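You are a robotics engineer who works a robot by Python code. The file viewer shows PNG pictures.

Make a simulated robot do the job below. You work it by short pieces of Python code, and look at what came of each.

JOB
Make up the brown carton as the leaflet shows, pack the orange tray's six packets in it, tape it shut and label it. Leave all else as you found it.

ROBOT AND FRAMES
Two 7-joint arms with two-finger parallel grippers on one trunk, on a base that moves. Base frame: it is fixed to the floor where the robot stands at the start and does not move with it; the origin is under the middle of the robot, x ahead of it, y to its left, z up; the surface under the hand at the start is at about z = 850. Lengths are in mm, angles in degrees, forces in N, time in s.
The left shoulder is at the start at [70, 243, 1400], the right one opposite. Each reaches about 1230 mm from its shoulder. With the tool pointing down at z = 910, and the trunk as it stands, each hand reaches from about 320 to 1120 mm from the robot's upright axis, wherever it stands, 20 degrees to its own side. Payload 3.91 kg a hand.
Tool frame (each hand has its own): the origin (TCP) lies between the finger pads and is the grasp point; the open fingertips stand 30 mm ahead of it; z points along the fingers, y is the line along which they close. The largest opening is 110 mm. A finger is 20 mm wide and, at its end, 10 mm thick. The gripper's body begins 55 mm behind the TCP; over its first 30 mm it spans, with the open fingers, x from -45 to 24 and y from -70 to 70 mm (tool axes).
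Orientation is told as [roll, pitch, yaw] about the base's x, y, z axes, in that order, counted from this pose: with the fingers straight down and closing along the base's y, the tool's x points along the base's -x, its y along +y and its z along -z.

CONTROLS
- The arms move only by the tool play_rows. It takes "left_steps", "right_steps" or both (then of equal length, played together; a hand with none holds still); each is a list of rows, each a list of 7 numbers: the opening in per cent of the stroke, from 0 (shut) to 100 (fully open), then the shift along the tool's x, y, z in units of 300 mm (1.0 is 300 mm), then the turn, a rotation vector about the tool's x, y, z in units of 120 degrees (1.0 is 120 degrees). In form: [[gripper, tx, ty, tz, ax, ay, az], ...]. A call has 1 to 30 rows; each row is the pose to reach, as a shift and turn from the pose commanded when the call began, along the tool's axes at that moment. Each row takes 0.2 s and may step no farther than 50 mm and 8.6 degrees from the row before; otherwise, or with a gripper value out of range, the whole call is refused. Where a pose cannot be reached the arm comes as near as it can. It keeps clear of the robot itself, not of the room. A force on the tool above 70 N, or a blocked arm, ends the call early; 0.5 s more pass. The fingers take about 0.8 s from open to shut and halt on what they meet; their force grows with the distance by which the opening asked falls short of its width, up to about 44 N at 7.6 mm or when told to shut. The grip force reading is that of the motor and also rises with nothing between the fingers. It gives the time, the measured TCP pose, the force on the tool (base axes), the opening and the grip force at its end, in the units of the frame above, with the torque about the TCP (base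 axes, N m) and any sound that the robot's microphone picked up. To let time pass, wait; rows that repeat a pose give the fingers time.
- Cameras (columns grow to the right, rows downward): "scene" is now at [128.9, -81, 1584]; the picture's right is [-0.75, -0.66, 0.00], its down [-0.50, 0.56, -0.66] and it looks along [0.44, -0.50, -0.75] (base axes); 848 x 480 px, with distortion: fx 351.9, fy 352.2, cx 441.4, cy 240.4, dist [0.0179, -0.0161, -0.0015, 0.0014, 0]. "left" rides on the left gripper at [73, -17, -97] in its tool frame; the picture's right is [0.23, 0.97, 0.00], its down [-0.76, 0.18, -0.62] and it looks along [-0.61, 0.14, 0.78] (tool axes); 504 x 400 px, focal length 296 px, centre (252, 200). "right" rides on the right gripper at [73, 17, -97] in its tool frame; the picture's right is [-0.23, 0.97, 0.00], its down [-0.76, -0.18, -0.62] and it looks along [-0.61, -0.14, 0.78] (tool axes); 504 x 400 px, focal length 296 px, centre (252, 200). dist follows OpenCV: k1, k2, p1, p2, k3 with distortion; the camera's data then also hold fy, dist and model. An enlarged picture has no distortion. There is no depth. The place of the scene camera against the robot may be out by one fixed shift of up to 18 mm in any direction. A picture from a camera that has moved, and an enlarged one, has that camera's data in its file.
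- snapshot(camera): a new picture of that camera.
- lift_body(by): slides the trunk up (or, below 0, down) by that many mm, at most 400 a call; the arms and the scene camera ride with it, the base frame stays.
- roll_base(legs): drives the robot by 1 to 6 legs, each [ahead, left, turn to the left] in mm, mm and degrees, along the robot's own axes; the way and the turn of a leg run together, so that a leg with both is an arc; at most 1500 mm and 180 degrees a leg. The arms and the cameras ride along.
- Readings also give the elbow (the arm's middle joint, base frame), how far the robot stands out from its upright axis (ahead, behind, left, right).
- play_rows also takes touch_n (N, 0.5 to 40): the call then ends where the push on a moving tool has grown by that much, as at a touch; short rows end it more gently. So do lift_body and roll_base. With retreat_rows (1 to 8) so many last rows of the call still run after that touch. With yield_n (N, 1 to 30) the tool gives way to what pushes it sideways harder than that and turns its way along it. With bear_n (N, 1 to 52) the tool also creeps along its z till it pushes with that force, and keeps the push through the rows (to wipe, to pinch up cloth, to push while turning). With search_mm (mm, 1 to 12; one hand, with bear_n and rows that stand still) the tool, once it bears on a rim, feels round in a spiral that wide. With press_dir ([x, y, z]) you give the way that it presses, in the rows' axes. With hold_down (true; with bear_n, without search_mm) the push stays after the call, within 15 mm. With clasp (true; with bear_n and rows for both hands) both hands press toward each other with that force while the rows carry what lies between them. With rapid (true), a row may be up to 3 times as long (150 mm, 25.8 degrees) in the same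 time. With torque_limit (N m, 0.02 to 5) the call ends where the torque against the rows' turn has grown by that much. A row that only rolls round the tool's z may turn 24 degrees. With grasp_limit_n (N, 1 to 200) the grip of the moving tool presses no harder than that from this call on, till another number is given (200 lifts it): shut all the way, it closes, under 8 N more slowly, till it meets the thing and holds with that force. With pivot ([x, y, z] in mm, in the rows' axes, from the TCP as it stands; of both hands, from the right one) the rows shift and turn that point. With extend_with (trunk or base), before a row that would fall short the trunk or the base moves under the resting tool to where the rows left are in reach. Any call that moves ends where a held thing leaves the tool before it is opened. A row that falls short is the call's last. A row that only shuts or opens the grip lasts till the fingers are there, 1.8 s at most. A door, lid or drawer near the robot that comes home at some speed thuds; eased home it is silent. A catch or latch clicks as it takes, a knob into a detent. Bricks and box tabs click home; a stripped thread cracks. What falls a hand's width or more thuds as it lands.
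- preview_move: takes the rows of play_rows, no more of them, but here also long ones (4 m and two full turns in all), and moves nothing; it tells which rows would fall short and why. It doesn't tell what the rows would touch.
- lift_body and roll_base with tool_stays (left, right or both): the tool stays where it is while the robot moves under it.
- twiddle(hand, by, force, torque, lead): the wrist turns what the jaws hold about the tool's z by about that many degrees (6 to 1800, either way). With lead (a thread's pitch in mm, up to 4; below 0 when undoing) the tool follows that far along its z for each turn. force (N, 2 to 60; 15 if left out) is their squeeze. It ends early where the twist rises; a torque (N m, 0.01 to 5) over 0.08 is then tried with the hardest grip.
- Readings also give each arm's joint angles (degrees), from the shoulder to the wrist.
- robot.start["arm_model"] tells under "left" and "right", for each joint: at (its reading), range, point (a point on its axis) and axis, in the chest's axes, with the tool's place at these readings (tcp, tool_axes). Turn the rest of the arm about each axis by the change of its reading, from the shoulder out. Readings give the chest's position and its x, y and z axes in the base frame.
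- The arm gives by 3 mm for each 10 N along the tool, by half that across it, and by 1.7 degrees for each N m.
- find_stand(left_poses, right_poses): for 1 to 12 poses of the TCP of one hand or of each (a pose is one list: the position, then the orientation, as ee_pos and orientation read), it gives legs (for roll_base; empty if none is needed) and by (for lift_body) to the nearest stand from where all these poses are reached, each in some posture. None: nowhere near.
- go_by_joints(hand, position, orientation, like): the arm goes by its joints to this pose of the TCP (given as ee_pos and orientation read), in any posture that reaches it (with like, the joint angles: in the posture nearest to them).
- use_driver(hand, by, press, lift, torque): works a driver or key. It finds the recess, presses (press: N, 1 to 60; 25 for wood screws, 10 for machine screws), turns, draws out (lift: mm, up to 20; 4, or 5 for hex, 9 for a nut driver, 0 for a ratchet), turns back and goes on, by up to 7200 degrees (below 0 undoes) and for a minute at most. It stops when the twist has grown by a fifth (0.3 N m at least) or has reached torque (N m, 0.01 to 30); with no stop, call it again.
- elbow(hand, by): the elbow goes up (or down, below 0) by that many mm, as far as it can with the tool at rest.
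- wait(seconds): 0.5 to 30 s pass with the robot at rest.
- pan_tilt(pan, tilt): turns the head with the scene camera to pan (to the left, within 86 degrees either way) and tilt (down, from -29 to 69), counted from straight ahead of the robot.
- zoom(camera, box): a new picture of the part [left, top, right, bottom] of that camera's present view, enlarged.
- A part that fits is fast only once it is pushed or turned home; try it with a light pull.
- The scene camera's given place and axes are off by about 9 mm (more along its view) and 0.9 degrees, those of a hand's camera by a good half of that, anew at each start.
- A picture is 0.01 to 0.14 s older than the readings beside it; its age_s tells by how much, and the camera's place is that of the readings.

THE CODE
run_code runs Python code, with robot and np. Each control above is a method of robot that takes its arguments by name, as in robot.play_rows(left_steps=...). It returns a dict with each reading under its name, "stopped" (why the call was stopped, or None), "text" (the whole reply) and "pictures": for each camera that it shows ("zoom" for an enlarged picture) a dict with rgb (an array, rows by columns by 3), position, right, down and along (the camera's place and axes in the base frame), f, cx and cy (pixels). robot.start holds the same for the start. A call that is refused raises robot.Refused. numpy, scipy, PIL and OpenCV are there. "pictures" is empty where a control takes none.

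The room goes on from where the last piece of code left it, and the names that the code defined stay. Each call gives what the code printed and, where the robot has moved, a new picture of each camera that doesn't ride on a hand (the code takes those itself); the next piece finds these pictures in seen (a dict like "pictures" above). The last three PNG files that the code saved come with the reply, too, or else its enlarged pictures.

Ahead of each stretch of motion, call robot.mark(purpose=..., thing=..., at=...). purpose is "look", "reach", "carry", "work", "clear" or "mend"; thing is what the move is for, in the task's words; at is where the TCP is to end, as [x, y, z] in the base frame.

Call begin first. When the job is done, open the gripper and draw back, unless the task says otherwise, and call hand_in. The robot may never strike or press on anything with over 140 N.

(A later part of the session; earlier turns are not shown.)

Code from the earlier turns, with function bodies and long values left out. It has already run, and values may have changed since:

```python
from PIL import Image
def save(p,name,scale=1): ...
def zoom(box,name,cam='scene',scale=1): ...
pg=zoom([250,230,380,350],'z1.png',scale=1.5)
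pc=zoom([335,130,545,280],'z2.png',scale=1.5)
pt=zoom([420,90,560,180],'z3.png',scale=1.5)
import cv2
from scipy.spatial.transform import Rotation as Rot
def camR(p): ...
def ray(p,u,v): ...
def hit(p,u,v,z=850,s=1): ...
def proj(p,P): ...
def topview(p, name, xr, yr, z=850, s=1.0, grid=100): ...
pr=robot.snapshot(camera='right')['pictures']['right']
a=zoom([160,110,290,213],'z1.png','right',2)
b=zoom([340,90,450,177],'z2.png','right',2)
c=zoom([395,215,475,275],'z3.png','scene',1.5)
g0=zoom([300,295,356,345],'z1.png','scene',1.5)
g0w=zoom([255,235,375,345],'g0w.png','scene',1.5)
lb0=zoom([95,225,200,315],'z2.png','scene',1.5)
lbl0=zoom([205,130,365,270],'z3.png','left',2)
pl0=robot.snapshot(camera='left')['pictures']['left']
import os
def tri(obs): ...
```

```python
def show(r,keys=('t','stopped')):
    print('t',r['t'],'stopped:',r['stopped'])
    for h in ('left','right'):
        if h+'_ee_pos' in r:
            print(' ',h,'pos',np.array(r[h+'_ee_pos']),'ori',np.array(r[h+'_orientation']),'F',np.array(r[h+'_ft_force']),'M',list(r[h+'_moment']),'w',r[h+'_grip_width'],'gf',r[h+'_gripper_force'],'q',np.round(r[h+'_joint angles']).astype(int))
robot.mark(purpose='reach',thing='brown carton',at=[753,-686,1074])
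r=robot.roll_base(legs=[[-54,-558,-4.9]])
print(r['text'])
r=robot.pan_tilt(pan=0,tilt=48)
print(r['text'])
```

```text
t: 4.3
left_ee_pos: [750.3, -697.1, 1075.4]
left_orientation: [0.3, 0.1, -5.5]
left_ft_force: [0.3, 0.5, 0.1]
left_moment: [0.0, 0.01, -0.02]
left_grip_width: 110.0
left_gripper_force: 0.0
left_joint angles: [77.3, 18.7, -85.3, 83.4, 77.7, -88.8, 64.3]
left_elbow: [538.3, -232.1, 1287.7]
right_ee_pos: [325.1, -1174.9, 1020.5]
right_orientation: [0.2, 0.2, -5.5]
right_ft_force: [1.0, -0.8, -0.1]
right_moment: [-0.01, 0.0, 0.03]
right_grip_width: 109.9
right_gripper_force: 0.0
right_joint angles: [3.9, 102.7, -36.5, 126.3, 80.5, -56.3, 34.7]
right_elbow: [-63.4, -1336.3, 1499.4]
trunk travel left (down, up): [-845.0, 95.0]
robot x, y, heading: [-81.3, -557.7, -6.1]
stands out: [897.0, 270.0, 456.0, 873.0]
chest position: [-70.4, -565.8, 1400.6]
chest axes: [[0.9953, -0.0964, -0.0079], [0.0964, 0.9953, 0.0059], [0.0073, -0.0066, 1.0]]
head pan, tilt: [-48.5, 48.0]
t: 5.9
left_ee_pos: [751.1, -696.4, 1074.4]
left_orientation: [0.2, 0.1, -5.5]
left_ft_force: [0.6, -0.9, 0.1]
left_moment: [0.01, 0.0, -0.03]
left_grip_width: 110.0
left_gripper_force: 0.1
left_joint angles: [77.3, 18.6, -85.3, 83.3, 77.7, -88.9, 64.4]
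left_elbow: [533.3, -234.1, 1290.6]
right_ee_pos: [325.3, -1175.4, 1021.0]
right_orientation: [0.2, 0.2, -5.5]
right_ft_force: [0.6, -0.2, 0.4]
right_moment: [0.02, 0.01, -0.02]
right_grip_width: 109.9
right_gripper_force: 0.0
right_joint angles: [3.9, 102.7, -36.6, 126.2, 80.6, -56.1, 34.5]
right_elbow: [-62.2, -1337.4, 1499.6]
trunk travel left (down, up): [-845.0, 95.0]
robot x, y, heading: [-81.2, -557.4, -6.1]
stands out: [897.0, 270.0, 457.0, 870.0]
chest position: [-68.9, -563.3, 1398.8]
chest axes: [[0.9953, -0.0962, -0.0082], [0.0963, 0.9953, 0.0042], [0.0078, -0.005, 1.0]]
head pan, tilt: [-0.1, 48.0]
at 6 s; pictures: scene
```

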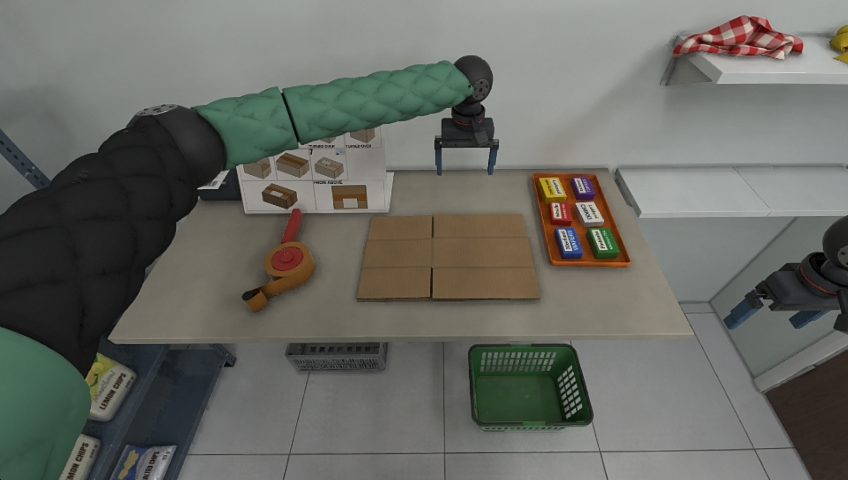

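```python
s1=robot.snapshot(camera='scene')['pictures']['scene']
print(s1['position'],s1['along'].round(3).tolist())
pc1=zoom([340,195,560,320],'z1.png','scene',1.5)
pt1=zoom([505,165,660,275],'z2.png','scene',1.5)
pg1=zoom([205,195,365,320],'z3.png','scene',1.5)
```

```text
[  80.4 -578.6 1584. ] [0.661, -0.061, -0.748]
at 6 s; pictures: z1.png, z2.png, z3.png
```

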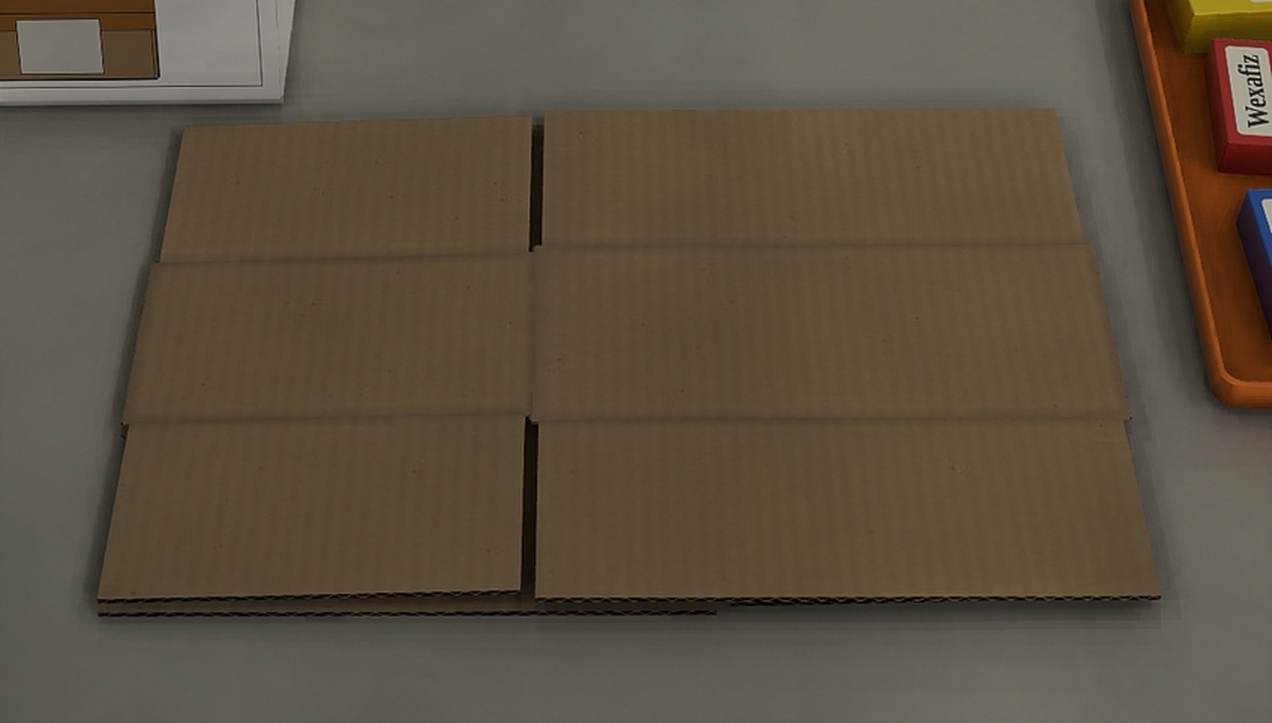

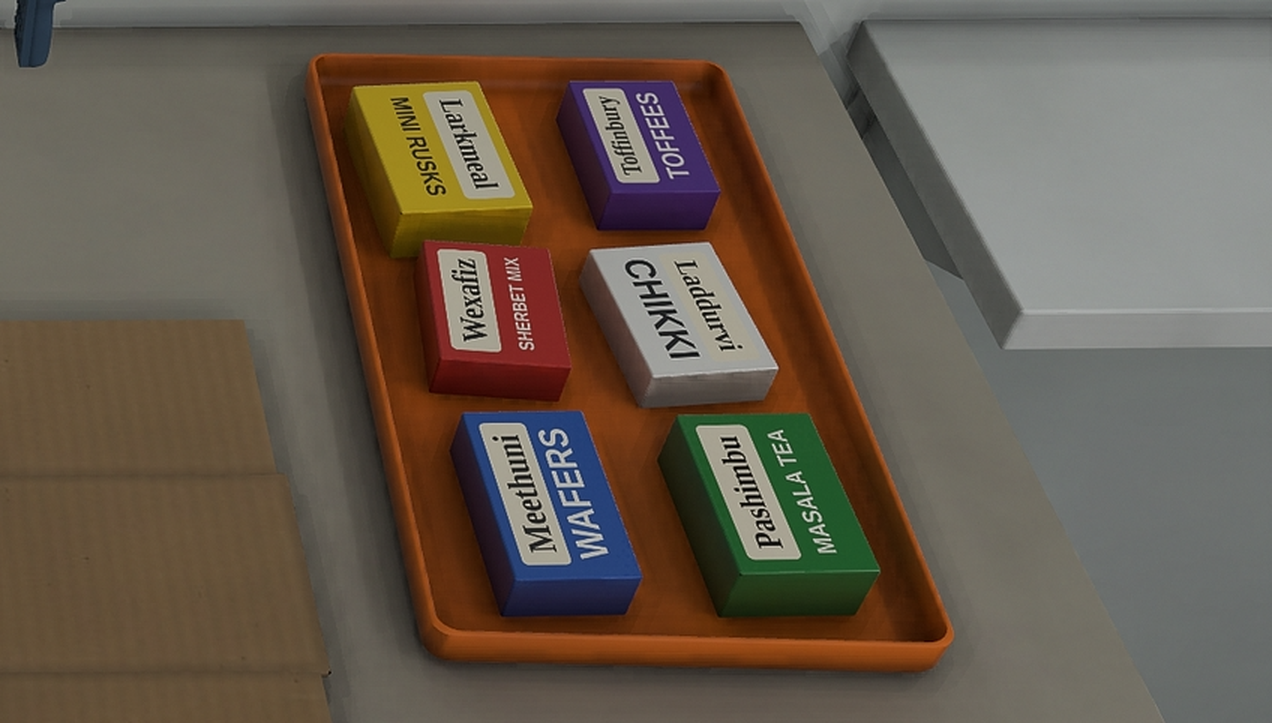

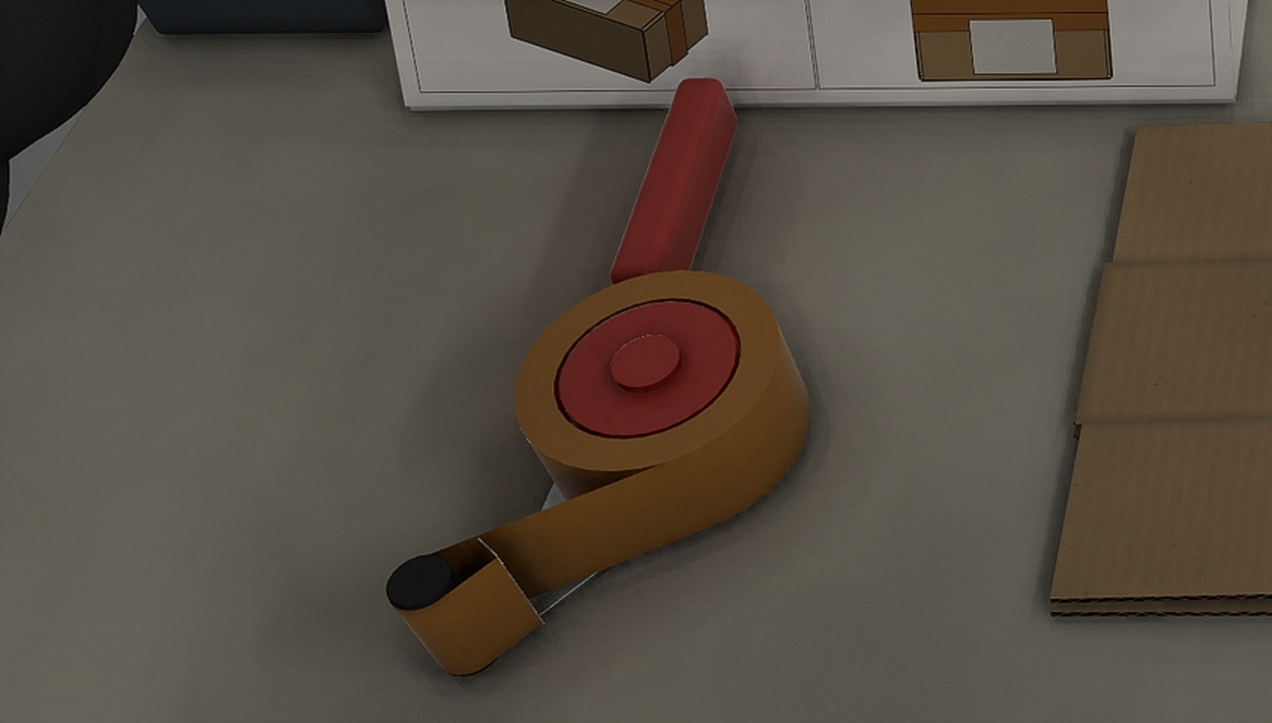

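```python
R0=np.diag([-1.,1,-1])
def o2R(o): return Rot.from_euler('xyz',o,degrees=True).as_matrix()@R0
def R2o(R): return Rot.from_matrix(R@R0).as_euler('xyz',degrees=True)
last=r
def pose(h,r=None):
    r=r or last; return np.array(r[h+'_ee_pos'],float),o2R(r[h+'_orientation'])
def fingerpts(h,r=None):
    p,R=pose(h,r); w=(r or last)[h+'_grip_width']/2
    return np.array([p+R@np.array([x,s*(w+t),30]) for s in(1,-1) for x,t in((10,0),(10,10),(-10,10),(-10,0))])
def overlay(p,name,polys,scale=1.5,closed=True):
    im=Image.fromarray(np.asarray(p['rgb']).astype(np.uint8)); im=np.array(im.resize((int(im.width*scale),int(im.height*scale)),Image.LANCZOS))
    for P in polys:
        q=(proj(p,P)+.5)*scale-.5
        if len(q)==1: cv2.drawMarker(im,tuple(int(round(a)) for a in q[0]),(255,255,0),cv2.MARKER_CROSS,12,1)
        else: cv2.polylines(im,[np.round(q*16).astype(np.int32)],closed,(255,255,0),1,cv2.LINE_AA,4)
    Image.fromarray(im).save(name)
f1=robot.zoom(camera='scene',box=[420,130,515,185])['pictures']['zoom']
F=fingerpts('left'); overlay(f1,'z1.png',[F[:4],F[4:]]); print((proj(f1,F)+.5)*1.5-.5)
f2=robot.zoom(camera='scene',box=[715,275,835,345])['pictures']['zoom']
F=fingerpts('right'); overlay(f2,'z2.png',[F[:4],F[4:]]); print((proj(f2,F)+.5)*1.5-.5)
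F=fingerpts('right',robot.start); overlay(pc,'z3.png',[F[:4],F[4:]]); print((proj(pc,F)+.5)*1.5-.5)
```

```text
[[288.1 671.5]
 [233.3 671.6]
 [234.1 603. ]
 [288.  603. ]
 [890.6 670.5]
 [945.4 670.5]
 [935.2 602. ]
 [881.2 602.1]]
[[166.9 628.2]
 [110.4 628.3]
 [ 51.4 525.6]
 [106.7 525.5]
 [787.2 627.1]
 [843.7 627. ]
 [769.6 524.4]
 [714.3 524.5]]
[[743.9 502.3]
 [730.5 514. ]
 [698.  493.3]
 [711.6 481.9]
 [881.7 383. ]
 [893.4 372.9]
 [861.7 355.1]
 [850.  365. ]]
at 6 s; pictures: z1.png, z2.png, z3.png
```

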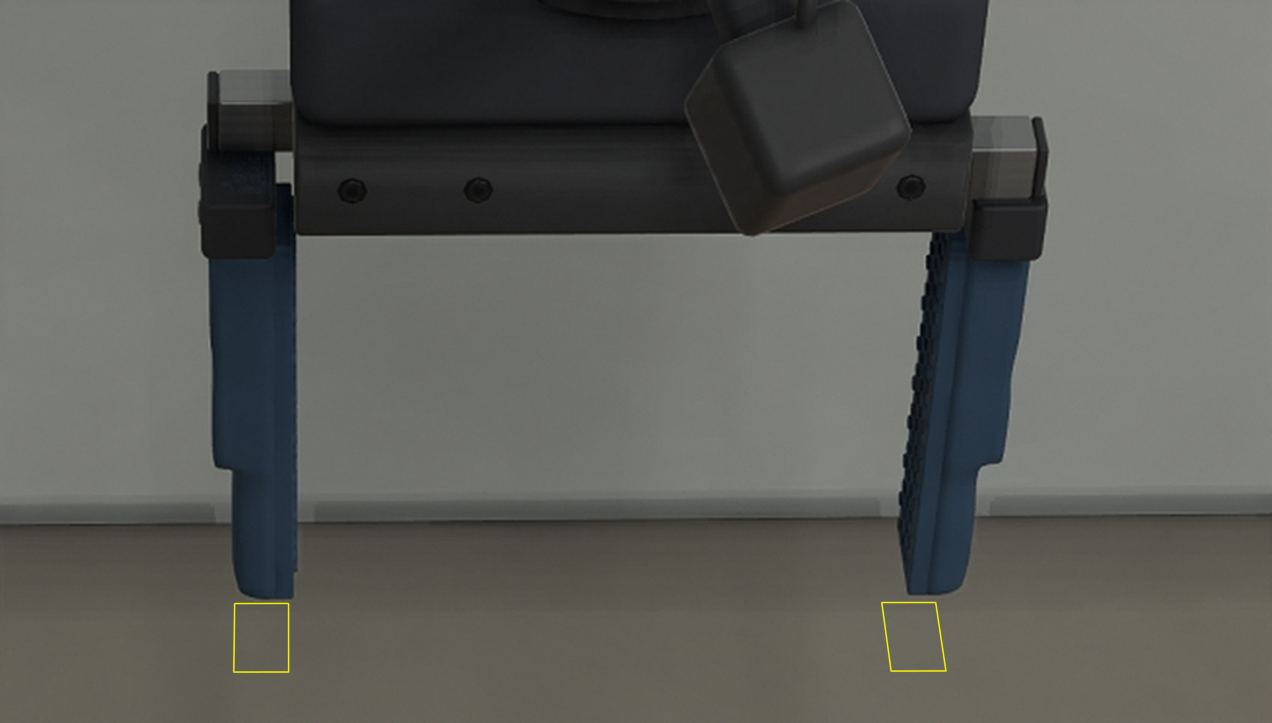

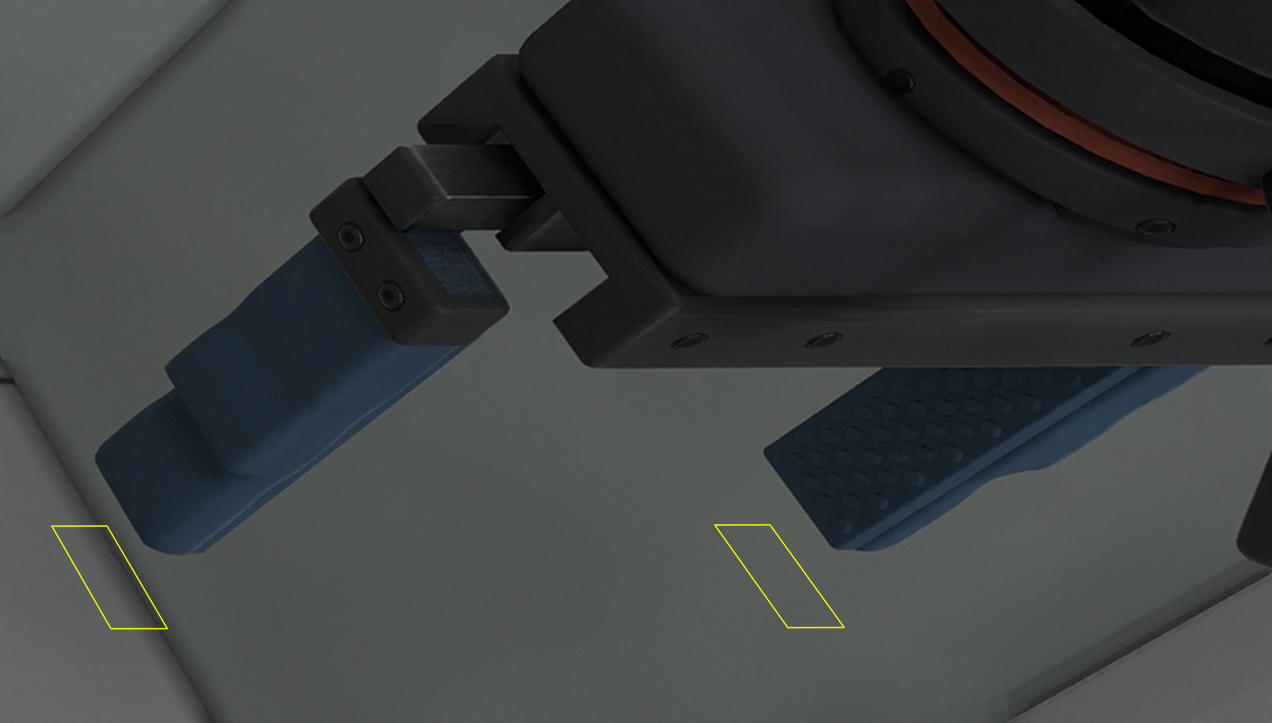

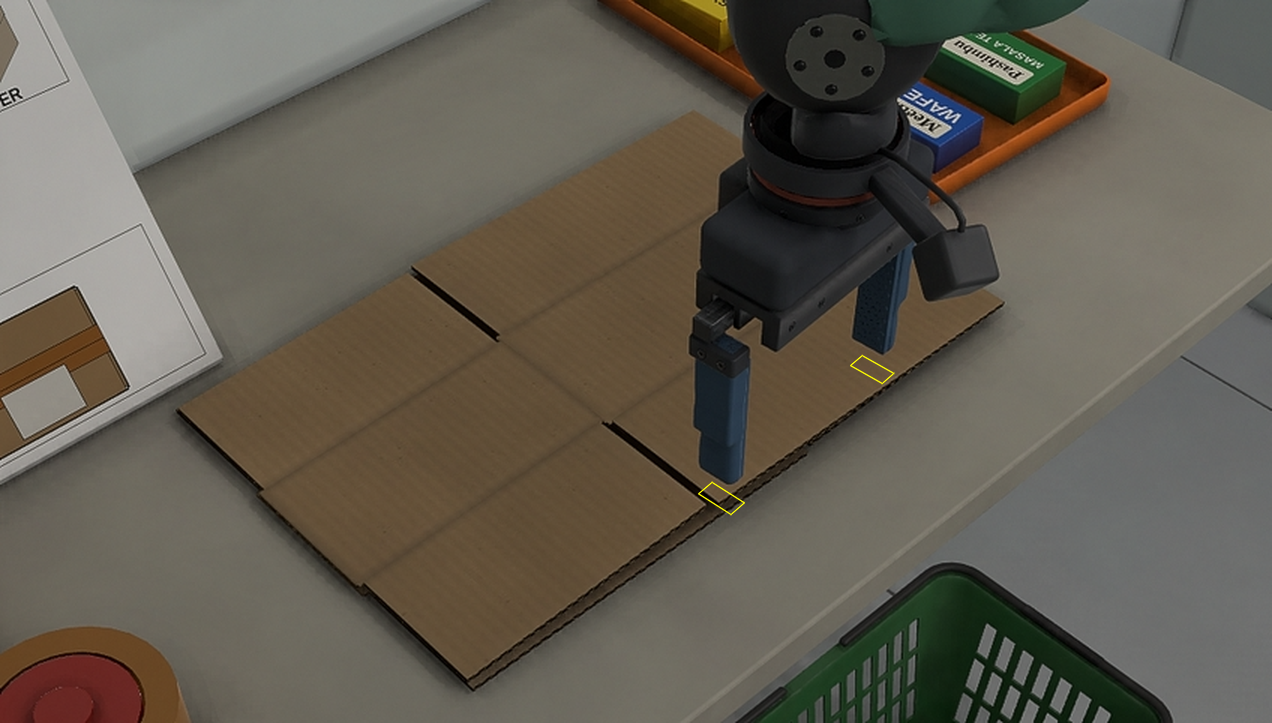

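```python
from scipy.optimize import least_squares
CAL={'scene':np.zeros(9),'left':np.zeros(6),'right':np.zeros(6)}
def fix(p,cam,cal=None):
    c=(cal or CAL)[cam]; q=dict(p); Rc=camR(p).T
    R2=Rc@Rot.from_rotvec(np.radians(c[:3])).as_matrix()
    q['position']=np.array(p['position'])+Rc@c[3:6]+(c[6:9] if cam=='scene' else 0)
    q['right'],q['down'],q['along']=R2.T; return q
S=robot.start
def tp(h,r,x,y,z=30):
    p,R=pose(h,r); return p+R@np.array([x,y,z])
KN=[ # picture, cam, px, scale, known point
 (f1,'scene',(294,598),1.5,tp('left',last,10,55)),(f1,'scene',(907,594),1.5,tp('left',last,10,-55)),(f1,'scene',(897,527),1.5,tp('left',last,-10,-55)),
 (f2,'scene',(835,550),1.5,tp('right',last,10,-55)),(f2,'scene',(762,452),1.5,tp('right',last,-10,-55)),(f2,'scene',(205,552),1.5,tp('right',last,10,55)),
 (pc,'scene',(885,354),1.5,tp('right',S,10,-55)),(pc,'scene',(852,336),1.5,tp('right',S,-10,-55)),
 (lb0,'scene',(540,299),1.5,tp('left',S,10,55)),
 (b,'right',(215,314),2,tp('right',S,10,55)),(pr,'right',(727,322),2,tp('right',S,-10,55)),(pr,'right',(276,345),2,tp('right',S,10,-55)),(pr,'right',(308,403),2,tp('right',S,-10,-55)),
 (pl0,'left',(277,216),2,tp('left',S,10,-55)),(pl0,'left',(279,290),2,tp('left',S,-10,-55)),(lbl0,'left',(972,155),2,tp('left',S,10,55)),(lbl0,'left',(882,328),2,tp('left',S,-10,55)),
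]
TIE={
 'cNLtop':[(c,'scene',(273,675),1.5),(pc1,'scene',(98,598),1.5),(b,'right',(878,365),2)],
 'cNLbot':[(c,'scene',(289,703),1.5),(pc1,'scene',(98,617),1.5),(b,'right',(855,301),2)],
 'cNR':[(pc,'scene',(1003,303),1.5),(pc1,'scene',(1160,595),1.5),(pr,'right',(12,358),2)],
 'cFL':[(pc,'scene',(177,409),1.5),(pc1,'scene',(184,127),1.5)],
 'cFR':[(pc,'scene',(694,111),1.5),(pc1,'scene',(1056,109),1.5)],
 'slotR':[(c,'scene',(902,235),1.5),(pc1,'scene',(535,596),1.5),(a,'right',(677,321),2)],
 'slotL':[(c,'scene',(870,239),1.5),(pc1,'scene',(520,589),1.5),(a,'right',(729,342),2)],
 'lowR':[(c,'scene',(1122,113),1.5),(pc1,'scene',(717,614),1.5),(a,'right',(121,338),2)],
 'labNL':[(lb0,'scene',(472,544),1.5),(lbl0,'left',(861,267),2)],
 'labNR':[(lb0,'scene',(777,388),1.5),(lbl0,'left',(463,151),2)],
 'labFR':[(lb0,'scene',(660,163),1.5),(lbl0,'left',(264,604),2)],
 'labFL':[(lb0,'scene',(371,298),1.5),(lbl0,'left',(597,681),2)],
 'leafL':[(lb0,'scene',(1144,472),1.5),(pg1,'scene',(405,106),1.5),(pl0,'left',(465,172),2)],
 'blade':[(g0,'scene',(686,258),1.5),(pg1,'scene',(497,556),1.5)],
 'bladeB':[(g0,'scene',(759,423),1.5),(pg1,'scene',(544,624),1.5)],
 'roller':[(g0,'scene',(574,417),1.5),(pg1,'scene',(420,581),1.5)],
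 'hub':[(pg,'scene',(674,286),1.5),(pg1,'scene',(645,361),1.5)],
 'greenNR':[(pt,'scene',(950,424),1.5),(pt1,'scene',(880,571),1.5)],
 'yelFL':[(pt,'scene',(230,280),1.5),(pt1,'scene',(353,86),1.5)],
}
def calibrate(verbose=True):
    names=list(TIE); X0=np.concatenate([tri([(p,*uv,s) for p,cam,uv,s in TIE[n]])[0] for n in names])
    def res1(p,cam,uv,s,X,cal):
        q=fix(p,cam,cal); d=np.linalg.norm(X-q['position'])
        return (proj(q,X)[0]-((np.array(uv)+.5)/s-.5))/q['f']*d
    def unpack(x): return {'scene':x[:9],'left':x[9:15],'right':x[15:21]}
    def f(x):
        cal=unpack(x); out=[x[:3]/.9,x[3:6]/7,x[6:9]/8,x[9:12]/.5,x[12:15]/4,x[15:18]/.5,x[18:21]/4]
        for p,cam,uv,s,X in KN: out.append(res1(p,cam,uv,s,X,cal)/(0.8 if cam=='scene' else .5))
        for i,n in enumerate(names):
            for p,cam,uv,s in TIE[n]: out.append(res1(p,cam,uv,s,x[21+3*i:24+3*i],cal)/.8)
        return np.concatenate(out)
    o=least_squares(f,np.r_[np.zeros(21),X0],loss='soft_l1'); CAL.update(unpack(o.x))
    PT={n:o.x[21+3*i:24+3*i] for i,n in enumerate(names)}
    if verbose:
        print({k:np.round(v,2).tolist() for k,v in CAL.items()}); print('res',np.round(o.fun[21:],1))
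        for n in names: print(n,PT[n])
    return PT
PT=calibrate()
```

```text
{'scene': [-0.12, 0.21, 0.26, -5.28, 3.59, 3.1, -2.54, 0.55, -7.63], 'left': [-0.2, -0.2, 0.04, -1.49, 1.74, 3.01], 'right': [-0.09, -0.18, 0.01, 2.19, -4.63, -0.56]}
res [ 0.9 -0.4 -0.3 -0.3 -0.4 -0.5  0.1 -0.  -0.5 -1.3  2.   0.7 -0.4  1.6  0.1  1.8  0.5 -0.4  0.  -0.4  0.3  0.6 -0.5 -1.   0.9  0.4  0.5 -0.6 -0.1  1.7  0.4
 -1.1 -1.3  0.5  0.1 -0.2 -0.5  0.4 -0.2  0.3  0.1  0.4  0.3 -0.4  0.2 -0.   0.2 -0.4 -0.1  0.5  0.2  0.2  0.1  0.1 -0.  -0.1 -0.2 -0.4  0.   0.5 -0.5 -0.6
 -0.3  0.6 -0.4 -0.1 -0.3 -0.3 -0.2  0.2 -0.3 -0.1 -0.2  0.1 -0.2 -0.1 -0.4 -0.2  0.2  0.   0.2  0.3  0.1 -0.   0.1  0.1 -0.2  0.  -0.3 -0.2  0.   0.   0.
  0.1 -0.2 -0.1  0.1  0.2 -0.1 -0.1  0.2  0.2 -0.  -0.3  0.2  0.2 -0.  -0.3  0.1  0.1 -0.  -0.1 -0.  -0.   0.   0.   0.1  0.2 -0.  -0.3 -0.2 -0.4  0.   0.5]
cNLtop [ 546.3 -415.8  855. ]
cNLbot [ 541.9 -415.5  848.7]
cNR [ 498.5 -847.   860. ]
cFL [ 820.8 -443.5  853.5]
cFR [ 780.5 -877.4  858.8]
slotR [ 523.9 -594.1  861.5]
slotL [ 528.4 -588.4  861.3]
lowR [ 516.7 -668.3  847.9]
labNL [915.5  56.  923.6]
labNR [908.7 -19.5 923.2]
labFR [1020.5  -30.5  925.1]
labFL [1026.8   44.4  925.9]
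leafL [875.5 -74.2 853.5]
blade [ 557.5 -210.6  902.9]
bladeB [ 557.5 -210.3  852.7]
roller [ 548.4 -183.9  903.3]
hub [ 648.2 -251.4  905.9]
greenNR [  600.2 -1077.8   878.3]
yelFL [ 910.  -959.6  878.6]
at 6 s; pictures: none, as the robot has not moved
```

```python
from scipy.spatial.transform import Slerp
from scipy.ndimage import gaussian_filter1d
# working frame T: u ahead (square to the table), v to the left
TH=-5.7; TO=np.array([-81.,-557.,0]); TR=Rot.from_euler('z',TH,degrees=True).as_matrix()
def toB(p): return TO+np.asarray(p,float)@TR.T
def toT(p): return (np.asarray(p,float)-TO)@TR
def unit(a): a=np.asarray(a,float); return a/np.linalg.norm(a)
def RA(axis,deg): return Rot.from_rotvec(unit(axis)*np.radians(deg)).as_matrix()
def Rzx(z,x):
    z=unit(z); x=np.asarray(x,float); x=unit(x-z*(x@z)); return np.c_[x,np.cross(z,x),z]
def Rdown(yaw): return RA([0,0,1],yaw)@R0
U_,V_,Z_=np.eye(3)
def meas(h,r=None):
    p,R=pose(h,r); return toT(p),TR.T@R
CMD={h:[*meas(h),110.] for h in('left','right')}
def sync(*hs):
    for h in hs or ('left','right'): CMD[h][0],CMD[h][1]=meas(h)
def camT(p,cam):
    q=fix(p,cam); q['position']=toT(q['position'])
    for k in('right','down','along'): q[k]=q[k]@TR
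    return q
def snap(cam='scene'): return camT(robot.snapshot(camera=cam)['pictures'][cam],cam)
def zm(box,cam='scene'): return camT(robot.zoom(camera=cam,box=[int(round(b)) for b in box])['pictures']['zoom'],cam)
def zat(P,half,cam='scene'):
    s=snap(cam); u,v=proj(s,P)[0]; H,W=s['rgb'].shape[:2]; hh=half*H/W
    u=np.clip(u,half,W-half); v=np.clip(v,hh,H-hh)
    return zm([u-half,v-hh,u+half,v+hh],cam)
def ang(Ra,Rb): return np.degrees(np.linalg.norm(Rot.from_matrix(Ra.T@Rb).as_rotvec()))
def torows(h,poses):
    p0,Rc,_=CMD[h]
    return [[float(np.clip(w/1.1,0,100)),*(Rc.T@(p-p0)/300).tolist(),*(np.degrees(Rot.from_matrix(Rc.T@R).as_rotvec())/120).tolist()] for p,R,w in poses]
def dense(start,wps,vmax,wmax,blend=0.8):
    W=[tuple(start)]
    for w in wps:
        p,R,g=(list(w)+[None]*3)[:3]; W.append((W[-1][0] if p is None else np.asarray(p,float),W[-1][1] if R is None else R,W[-1][2] if g is None else g))
    P=[W[0][0]];Q=[Rot.from_matrix(W[0][1]).as_quat()];G=[W[0][2]]
    for A,B in zip(W,W[1:]):
        c=max(np.linalg.norm(B[0]-A[0])/vmax,ang(A[1],B[1])/wmax,abs(B[2]-A[2])/28,.05); n=int(np.ceil(c*20))
        sl=Slerp([0,1],Rot.from_matrix([A[1],B[1]]))
        for t in np.arange(1,n+1)/n:
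            P.append(A[0]+(B[0]-A[0])*t); q=sl(t).as_quat(); Q.append(q if q@Q[-1]>0 else -q); G.append(A[2]+(B[2]-A[2])*t)
    X=np.c_[P,Q,G]
    if blend:
        k=int(blend*20*2); X=np.r_[np.repeat(X[:1],k,0),X,np.repeat(X[-1:],k,0)]; X=gaussian_filter1d(X,blend*20,axis=0,mode='nearest',truncate=2); X=X[k//2:len(X)-k//2]; X[-1]=np.r_[P[-1],Q[-1],G[-1]]
    return X
def sample(X,n):
    t=np.arange(1,n+1)/n*(len(X)-1); Y=np.array([np.interp(t,np.arange(len(X)),X[:,i]) for i in range(8)]).T
    return [(y[:3],Rot.from_quat(y[3:7]).as_matrix(),y[7]) for y in Y]
def plan(left=None,right=None,v=42,w=7.8,blend=0.8,n=None):
    D={h:dense(CMD[h],wp,v,w,blend) for h,wp in(('left',left),('right',right)) if wp}
    n=n or max(int(np.ceil((len(X)-1)/20)) for X in D.values())
    return {h:sample(X,n) for h,X in D.items()}
def st(r=None):
    r=r or last; print('t',r['t'],'stopped:',r['stopped'])
    for h in('left','right'):
        p,R=meas(h,r); print(' ',h[0].upper(),p,'z',np.round(R[:,2],2).tolist(),'x',np.round(R[:,0],2).tolist(),'F',np.array(r[h+'_ft_force'])@TR,'M',np.round(np.array(r[h+'_moment'])@TR,2).tolist(),'w',r[h+'_grip_width'],'gf',r[h+'_gripper_force'],'q',np.round(r[h+'_joint angles']).astype(int),'err %.1f %.1f'%(np.linalg.norm(p-CMD[h][0]),ang(R,CMD[h][1])))
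STD=('t:','left_','right_','trunk travel','robot x','stands out','chest ','head pan')
def extra(r):
    e=[l for l in r['text'].split('\n') if l and not l.startswith(STD)]
    if e: print('  >>',' | '.join(e))
LOG=[]
def run(PL,quiet=False,chunk=30,**kw):
    global last
    n=len(next(iter(PL.values()))); k=int(np.ceil(n/chunk)); cuts=np.linspace(0,n,k+1).round().astype(int)
    for i,j in zip(cuts,cuts[1:]):
        r=robot.play_rows(**{h+'_steps':torows(h,P[i:j]) for h,P in PL.items()},**kw); last=r; LOG.append(r); extra(r)
        for h,P in PL.items(): CMD[h]=list(P[j-1])
        if r['stopped']: sync(*PL); break
    if not quiet or r['stopped']: st()
    return r
def move(left=None,right=None,v=42,w=7.8,blend=0.8,n=None,**kw): return run(plan(left,right,v,w,blend,n),**kw)
def prev(PL):
    n=len(next(iter(PL.values()))); idx=np.unique(np.linspace(0,n-1,min(n,30)).round().astype(int))
    r=robot.preview_move(**{h+'_steps':torows(h,[P[i] for i in idx]) for h,P in PL.items()}); print(n,'rows;',r['text']); return r
def mark(purpose,thing,at): robot.mark(purpose=purpose,thing=thing,at=[round(float(a)) for a in toB(at)])
for k in PT: print(k,toT(PT[k]))
s1T=camT(s1,'scene')
for uv in [(110,343),(694,334),(608,169),(420,171)]: print('table',hit(s1T,*uv,848))
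def scoopR(a): return Rzx([np.cos(np.radians(a)),0,-np.sin(np.radians(a))],[0,-1,0])
def tcp_from(pt,R,local): return np.asarray(pt,float)-R@np.asarray(local,float)
Rs=scoopR(45); ps=tcp_from([585,-15,875],Rs,[0,55,30]); print(ps)
prev(plan(left=[([900,-15,900],Rdown(0))],right=[([500,-150,1010],scoopR(55)),(ps,Rs)]))
```

```text
cNLtop [610.2 202.8 855. ]
cNLbot [605.8 202.6 848.7]
cNR [ 605.4 -231.   860. ]
cFL [886.  202.5 853.5]
cFR [ 889.1 -233.2  858.8]
slotR [605.6  23.2 861.5]
slotL [609.5  29.3 861.3]
lowR [605.8 -51.4 847.9]
labNL [930.7 709.  923.6]
labNR [931.4 633.2 923.2]
labFR [1043.8  633.3  925.1]
labFL [1042.6  708.5  925.9]
leafL [903.8 575.5 853.5]
blade [600.9 408.1 902.9]
bladeB [600.9 408.4 852.7]
roller [589.3 433.7 903.3]
hub [695.3 376.5 905.9]
greenNR [ 729.6 -450.6  878.3]
yelFL [1026.1 -302.2  878.6]
table [503.1 729.8 848. ]
table [ 518.8 -553.6  848. ]
table [1108.8 -550.8  848. ]
table [1106.4   71.   848. ]
[602.7 -15.  935.1]
19 rows; every row is in reach
at 6 s; pictures: scene
```

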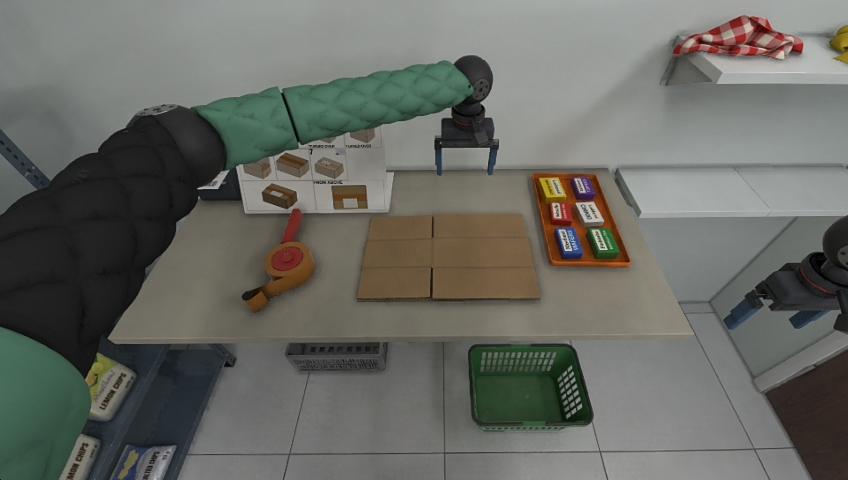

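```python
ps=tcp_from([597,-14,866],Rs,[0,20,30])
mark('reach','brown carton',ps)
move(left=[([903,-14,950],Rdown(0)),([903,-14,890],Rdown(0))],right=[([520,-140,990],scoopR(52),60),(ps+[-15,0,25],Rs,40),(ps,Rs,40)])
def fpoly(h):
    p,R=meas(h); w=last[h+'_grip_width']/2
    return [np.array([p+R@np.array([x,s*(w+t),30]) for x,t in((10,0),(10,10),(-10,10),(-10,0))]) for s in(1,-1)]
q=snap('right'); overlay(q,'r.png',fpoly('right'),2)
q=snap('left'); overlay(q,'l.png',fpoly('left'),2)
```

```text
>> left joints allow a turn about the tool's z of: [220.0, -120.0] | right joints allow a turn about the tool's z of: [150.0, -230.0]
t 11.3 stopped: None
  L [899.6 -13.7 890.7] z [-0.0, 0.0, -1.0] x [-1.0, -0.0, 0.0] F [-0.2  0.1  0.8] M [-0.02, -0.01, 0.04] w 110.0 gf 0.0 q [ 69  15 -89  66  73 -77  53] err 3.5 0.3
  R [589.7 -13.1 903.3] z [0.71, 0.0, -0.71] x [-0.0, -1.0, -0.01] F [-0.7 -0.7  0.2] M [0.01, 0.01, -0.01] w 39.8 gf 0.0 q [ 27  31 -68 123  -7 -88 -18] err 2.2 0.5
at 11 s; pictures: scene, r.png, l.png
```

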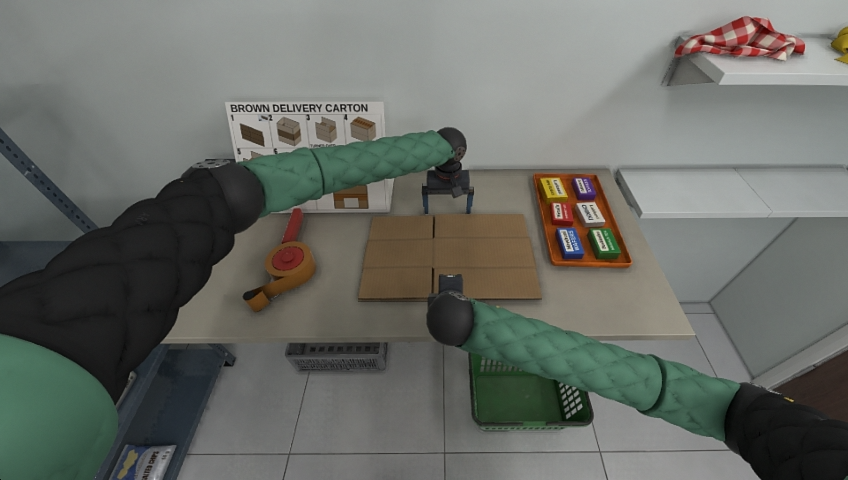

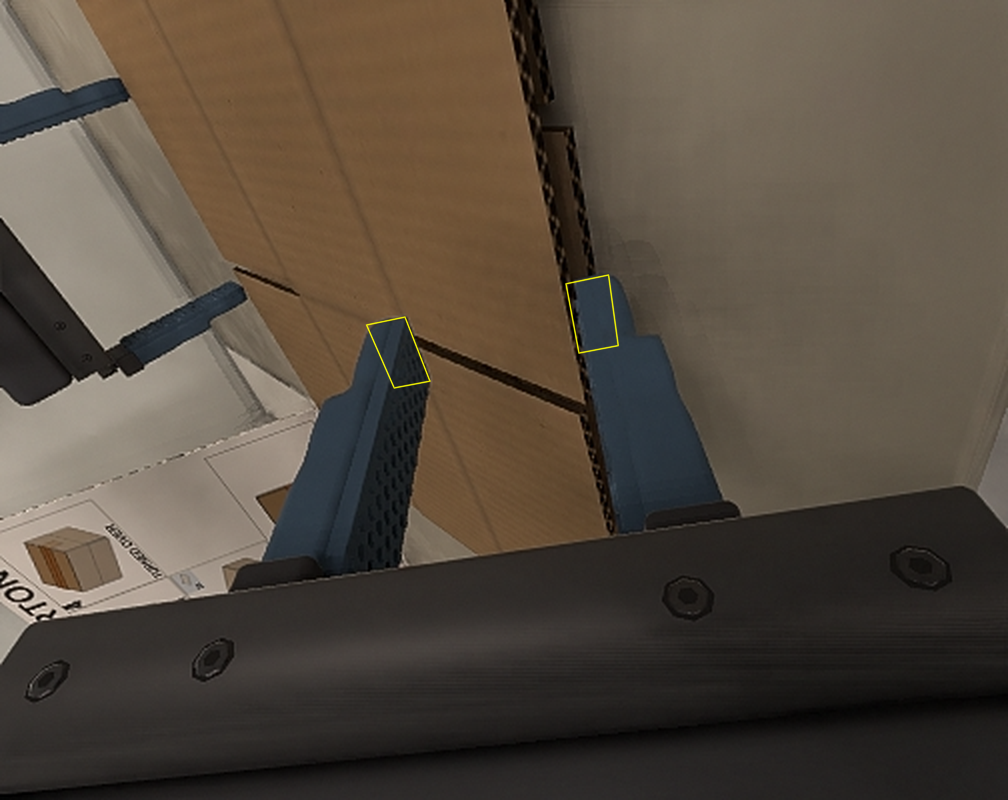

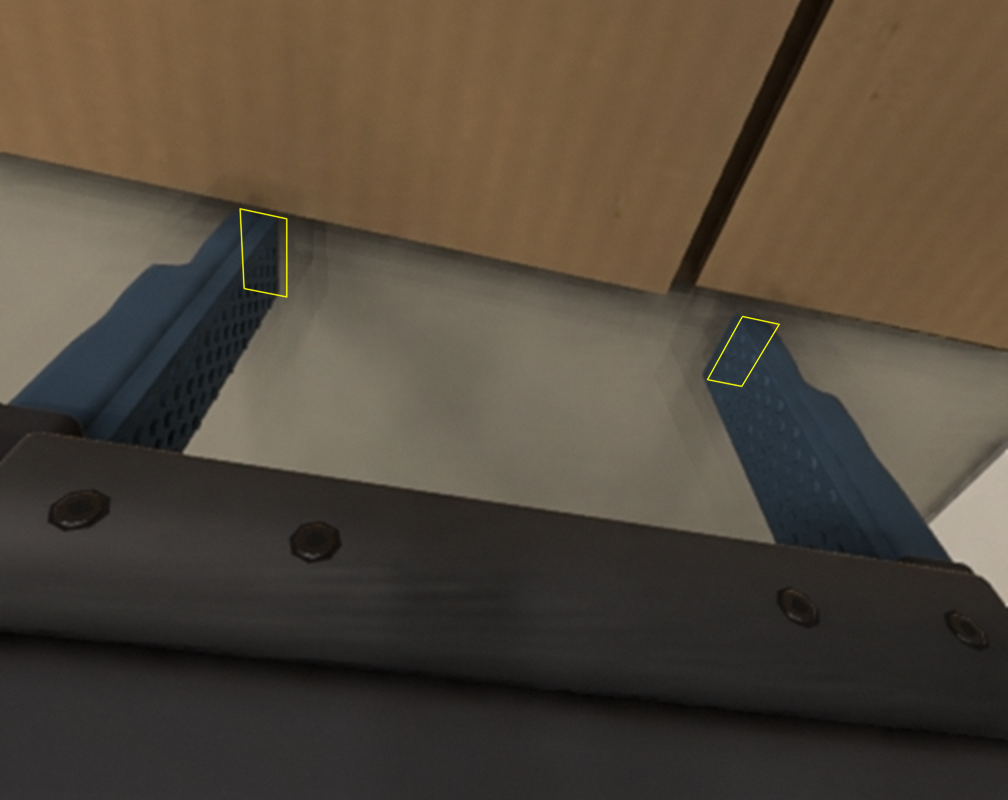

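```python
q=zm([230,30,370,141+40],'right')
overlay(q,'r.png',[np.array([toT(PT['slotR'])+[0,0,dz],toT(PT['cNR'])+[0,0,dz]]) for dz in(0,-3)]+[np.array([toT(PT['lowR'])+[0,0,dz],toT(PT['cNLbot'])+[0,0,dz]]) for dz in(0,3)]+fpoly('right'),2)
ql=snap('left'); print(hit(ql,0,152,860,2),hit(ql,668,293,861,2),hit(ql,697,287,861,2))
lf=zm([215,95,395,160]); save(lf,'z1.png',1.5)
```

```text
[ 889.  -126.8  860. ] [887.6  21.  861. ] [884.5  27.1 861. ]
at 11 s; pictures: r.png, z1.png
```

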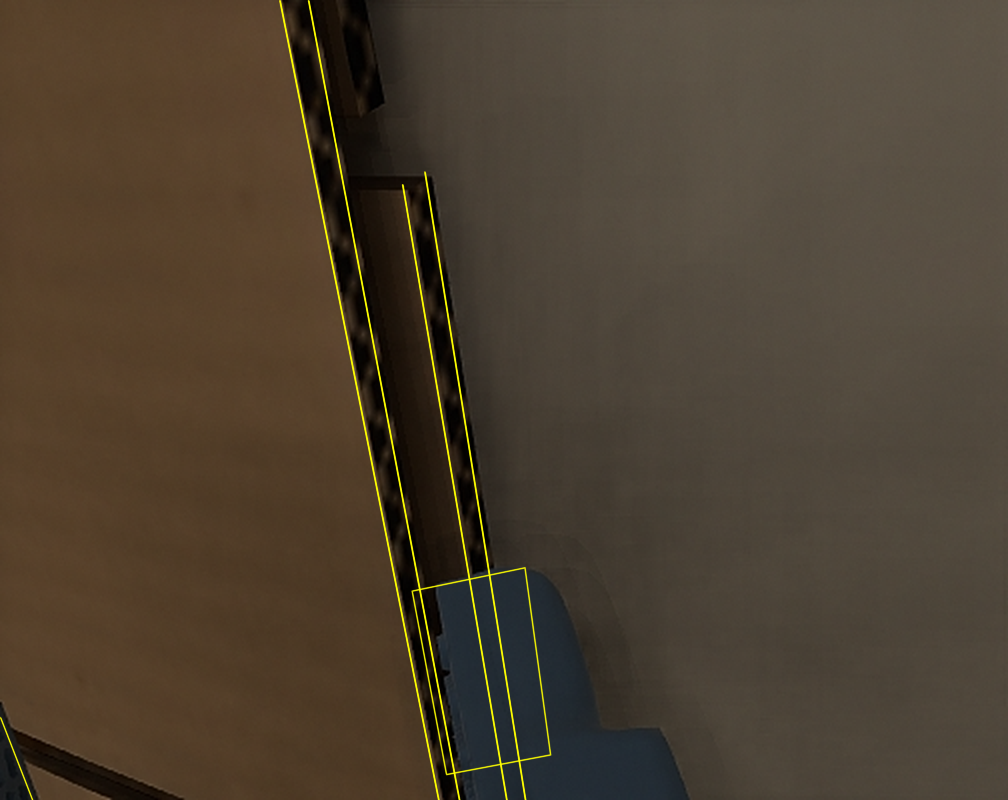

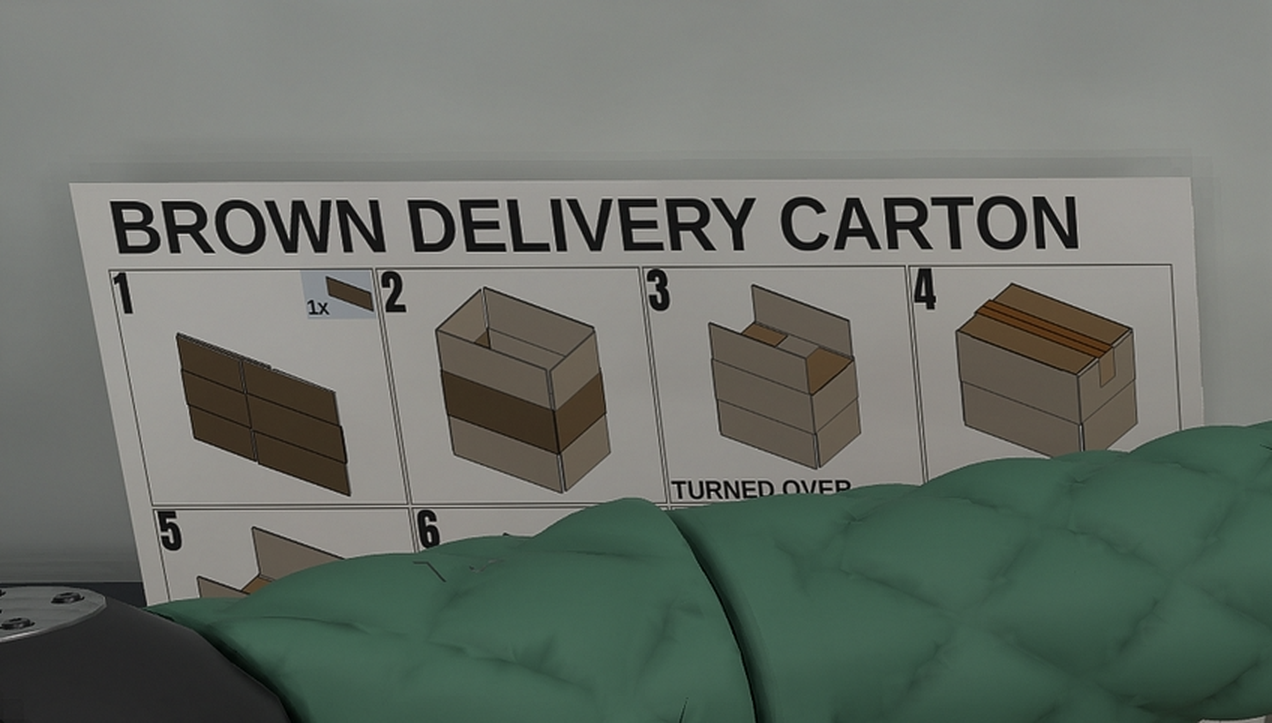

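```python
def regap(g=56.6):
    global KN
    KN=[(f1,'scene',(294,598),1.5,tp('left',r1,10,g)),(f1,'scene',(907,594),1.5,tp('left',r1,10,-g)),(f1,'scene',(897,527),1.5,tp('left',r1,-10,-g)),
 (f2,'scene',(835,550),1.5,tp('right',r1,10,-g)),(f2,'scene',(762,452),1.5,tp('right',r1,-10,-g)),(f2,'scene',(205,552),1.5,tp('right',r1,10,g)),
 (pc,'scene',(885,354),1.5,tp('right',S,10,-g)),(pc,'scene',(852,336),1.5,tp('right',S,-10,-g)),
 (lb0,'scene',(540,299),1.5,tp('left',S,10,g)),
 (b,'right',(215,314),2,tp('right',S,10,g)),(pr,'right',(727,322),2,tp('right',S,-10,g)),(pr,'right',(276,345),2,tp('right',S,10,-g)),(pr,'right',(308,403),2,tp('right',S,-10,-g)),
 (pl0,'left',(277,216),2,tp('left',S,10,-g)),(pl0,'left',(279,290),2,tp('left',S,-10,-g)),(lbl0,'left',(972,155),2,tp('left',S,10,g)),(lbl0,'left',(882,328),2,tp('left',S,-10,g)),
 (qr_raw,'right',(437,586),2,tp('right',r2,10,g-55+19.9))]
r1=r; r2=last
qr_raw=robot.zoom(camera='right',box=[230,30,370,181])['pictures']['zoom']
pr2=robot.snapshot(camera='right')['pictures']['right']
TIE['lowR'].append((qr_raw,'right',(433,176),2)); TIE['slotR'].append((pr2,'right',(582,404),2))
regap(); PT=calibrate(False); print({k:np.round(v,2).tolist() for k,v in CAL.items()})
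for k in PT: print(k,toT(PT[k]))
sync()
mark('reach','brown carton',CMD['right'][0]+[0,0,-13])
move(left=[(CMD['left'][0]+[2,0,-2],),(CMD['left'][0]+[2,0,-9.5],)],right=[(CMD['right'][0]+[1,0,-18],)],v=2,blend=0,touch_n=2.5)
p,R=meas('right'); print('edge',p+R@[0,20,30],'outer',p+R@[0,30,30])
```

```text
{'scene': [-0.1, 0.13, 0.23, -3.86, 3.64, 2.58, -3.8, 1.21, -6.7], 'left': [-0.04, 0.19, 0.08, -2.67, 2.74, -0.66], 'right': [0.05, -0.06, -0.02, 1.67, -3.83, -3.69]}
cNLtop [608.3 203.4 857.1]
cNLbot [603.8 203.1 850.8]
cNR [ 604.  -230.6  862.1]
cFL [884.8 203.1 854.8]
cFR [ 888.3 -232.8  860.1]
slotR [605.   23.2 862.1]
slotL [608.4  29.5 862.4]
lowR [605.3 -51.9 847.7]
labNL [929. 710. 925.]
labNR [930.3 634.1 924.2]
labFR [1044.   634.7  925.2]
labFL [1041.5  709.8  927.1]
leafL [901.7 576.1 855.4]
blade [599.3 408.5 904.1]
bladeB [599.3 408.8 854. ]
roller [587.6 434.1 904.5]
hub [693.7 377.  907.1]
greenNR [ 728.9 -450.4  879.5]
yelFL [1025.5 -301.6  879.9]
  >> left joints allow a turn about the tool's z of: [220.0, -150.0] | right joints allow a turn about the tool's z of: [150.0, -230.0] | stopped in row 8 (right hand): the force on the tool changed by as much as was asked; the commanded pose now lies on the row's line, as far along as the tool got
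t 13.3 stopped: stopped in row 8 (right hand): the force on the tool changed by as much as was asked; the commanded pose now lies on the row's line, as far along as the tool got
  L [902.7 -12.6 887.3] z [-0.0, 0.0, -1.0] x [-1.0, -0.0, 0.0] F [-0.1  0.5 -0.3] M [-0.03, 0.01, 0.0] w 110.0 gf 0.0 q [ 69  15 -89  65  72 -77  52] err 0.0 0.0
  R [588.7 -13.5 892.1] z [0.71, 0.0, -0.71] x [-0.0, -1.0, -0.01] F [0.2 1.3 1.8] M [0.01, 0.05, -0.02] w 40.1 gf 0.0 q [ 26  31 -69 122  -8 -87 -17] err 0.0 0.0
edge [595.7 -13.2 856.7] outer [588.6 -13.1 849.7]
at 13 s; pictures: scene, 039_zoom.png
```

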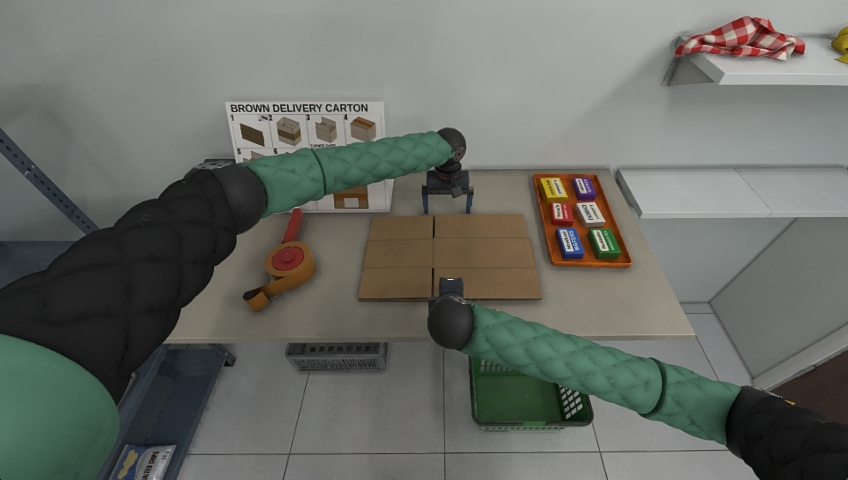

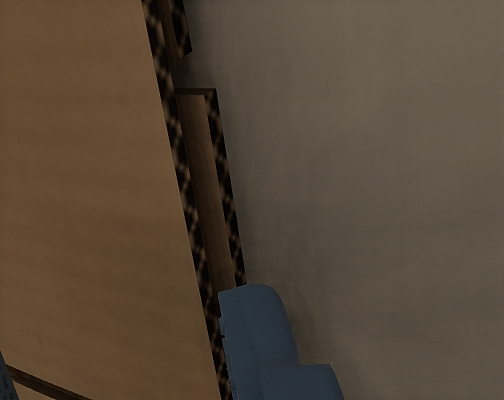

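```python
def E(u,z,a,w=40,v=-13.5):
    R=scoopR(a); return (tcp_from([u,v,z],R,[0,w/2,30]),R,w)
mark('work','brown carton',E(617,867,42)[0])
move(left=[([902.5,-13,881.5],Rdown(0)),([902.5,-13,881.5],),([901.5,-13,881.5],)],right=[E(600,857.6,45),E(608,857.6,45),E(612,861.5,45),E(617,867,42)],v=3,blend=0)
p,R=meas('right'); print('edge',p+R@[0,20,30])
q=snap('right'); save(q,'r.png',2)
```

```text
>> left joints allow a turn about the tool's z of: [220.0, -150.0] | right joints allow a turn about the tool's z of: [150.0, -220.0]
t 15.4 stopped: None
  L [903.8 -14.  883.4] z [-0.0, -0.01, -1.0] x [-1.0, 0.0, 0.0] F [4.1 0.  0.6] M [0.01, -0.04, 0.17] w 110.0 gf 0.1 q [ 68  14 -89  64  72 -77  52] err 3.1 0.3
  R [607.5 -13.2 903.6] z [0.74, -0.0, -0.67] x [0.0, -1.0, 0.01] F [-4.   0.3 -1.4] M [0.02, 0.18, -0.01] w 40.4 gf 1.8 q [ 27  30 -69 121 -10 -86 -18] err 1.8 0.3
edge [616.4 -13.4 868.7]
at 15 s; pictures: scene, r.png
```

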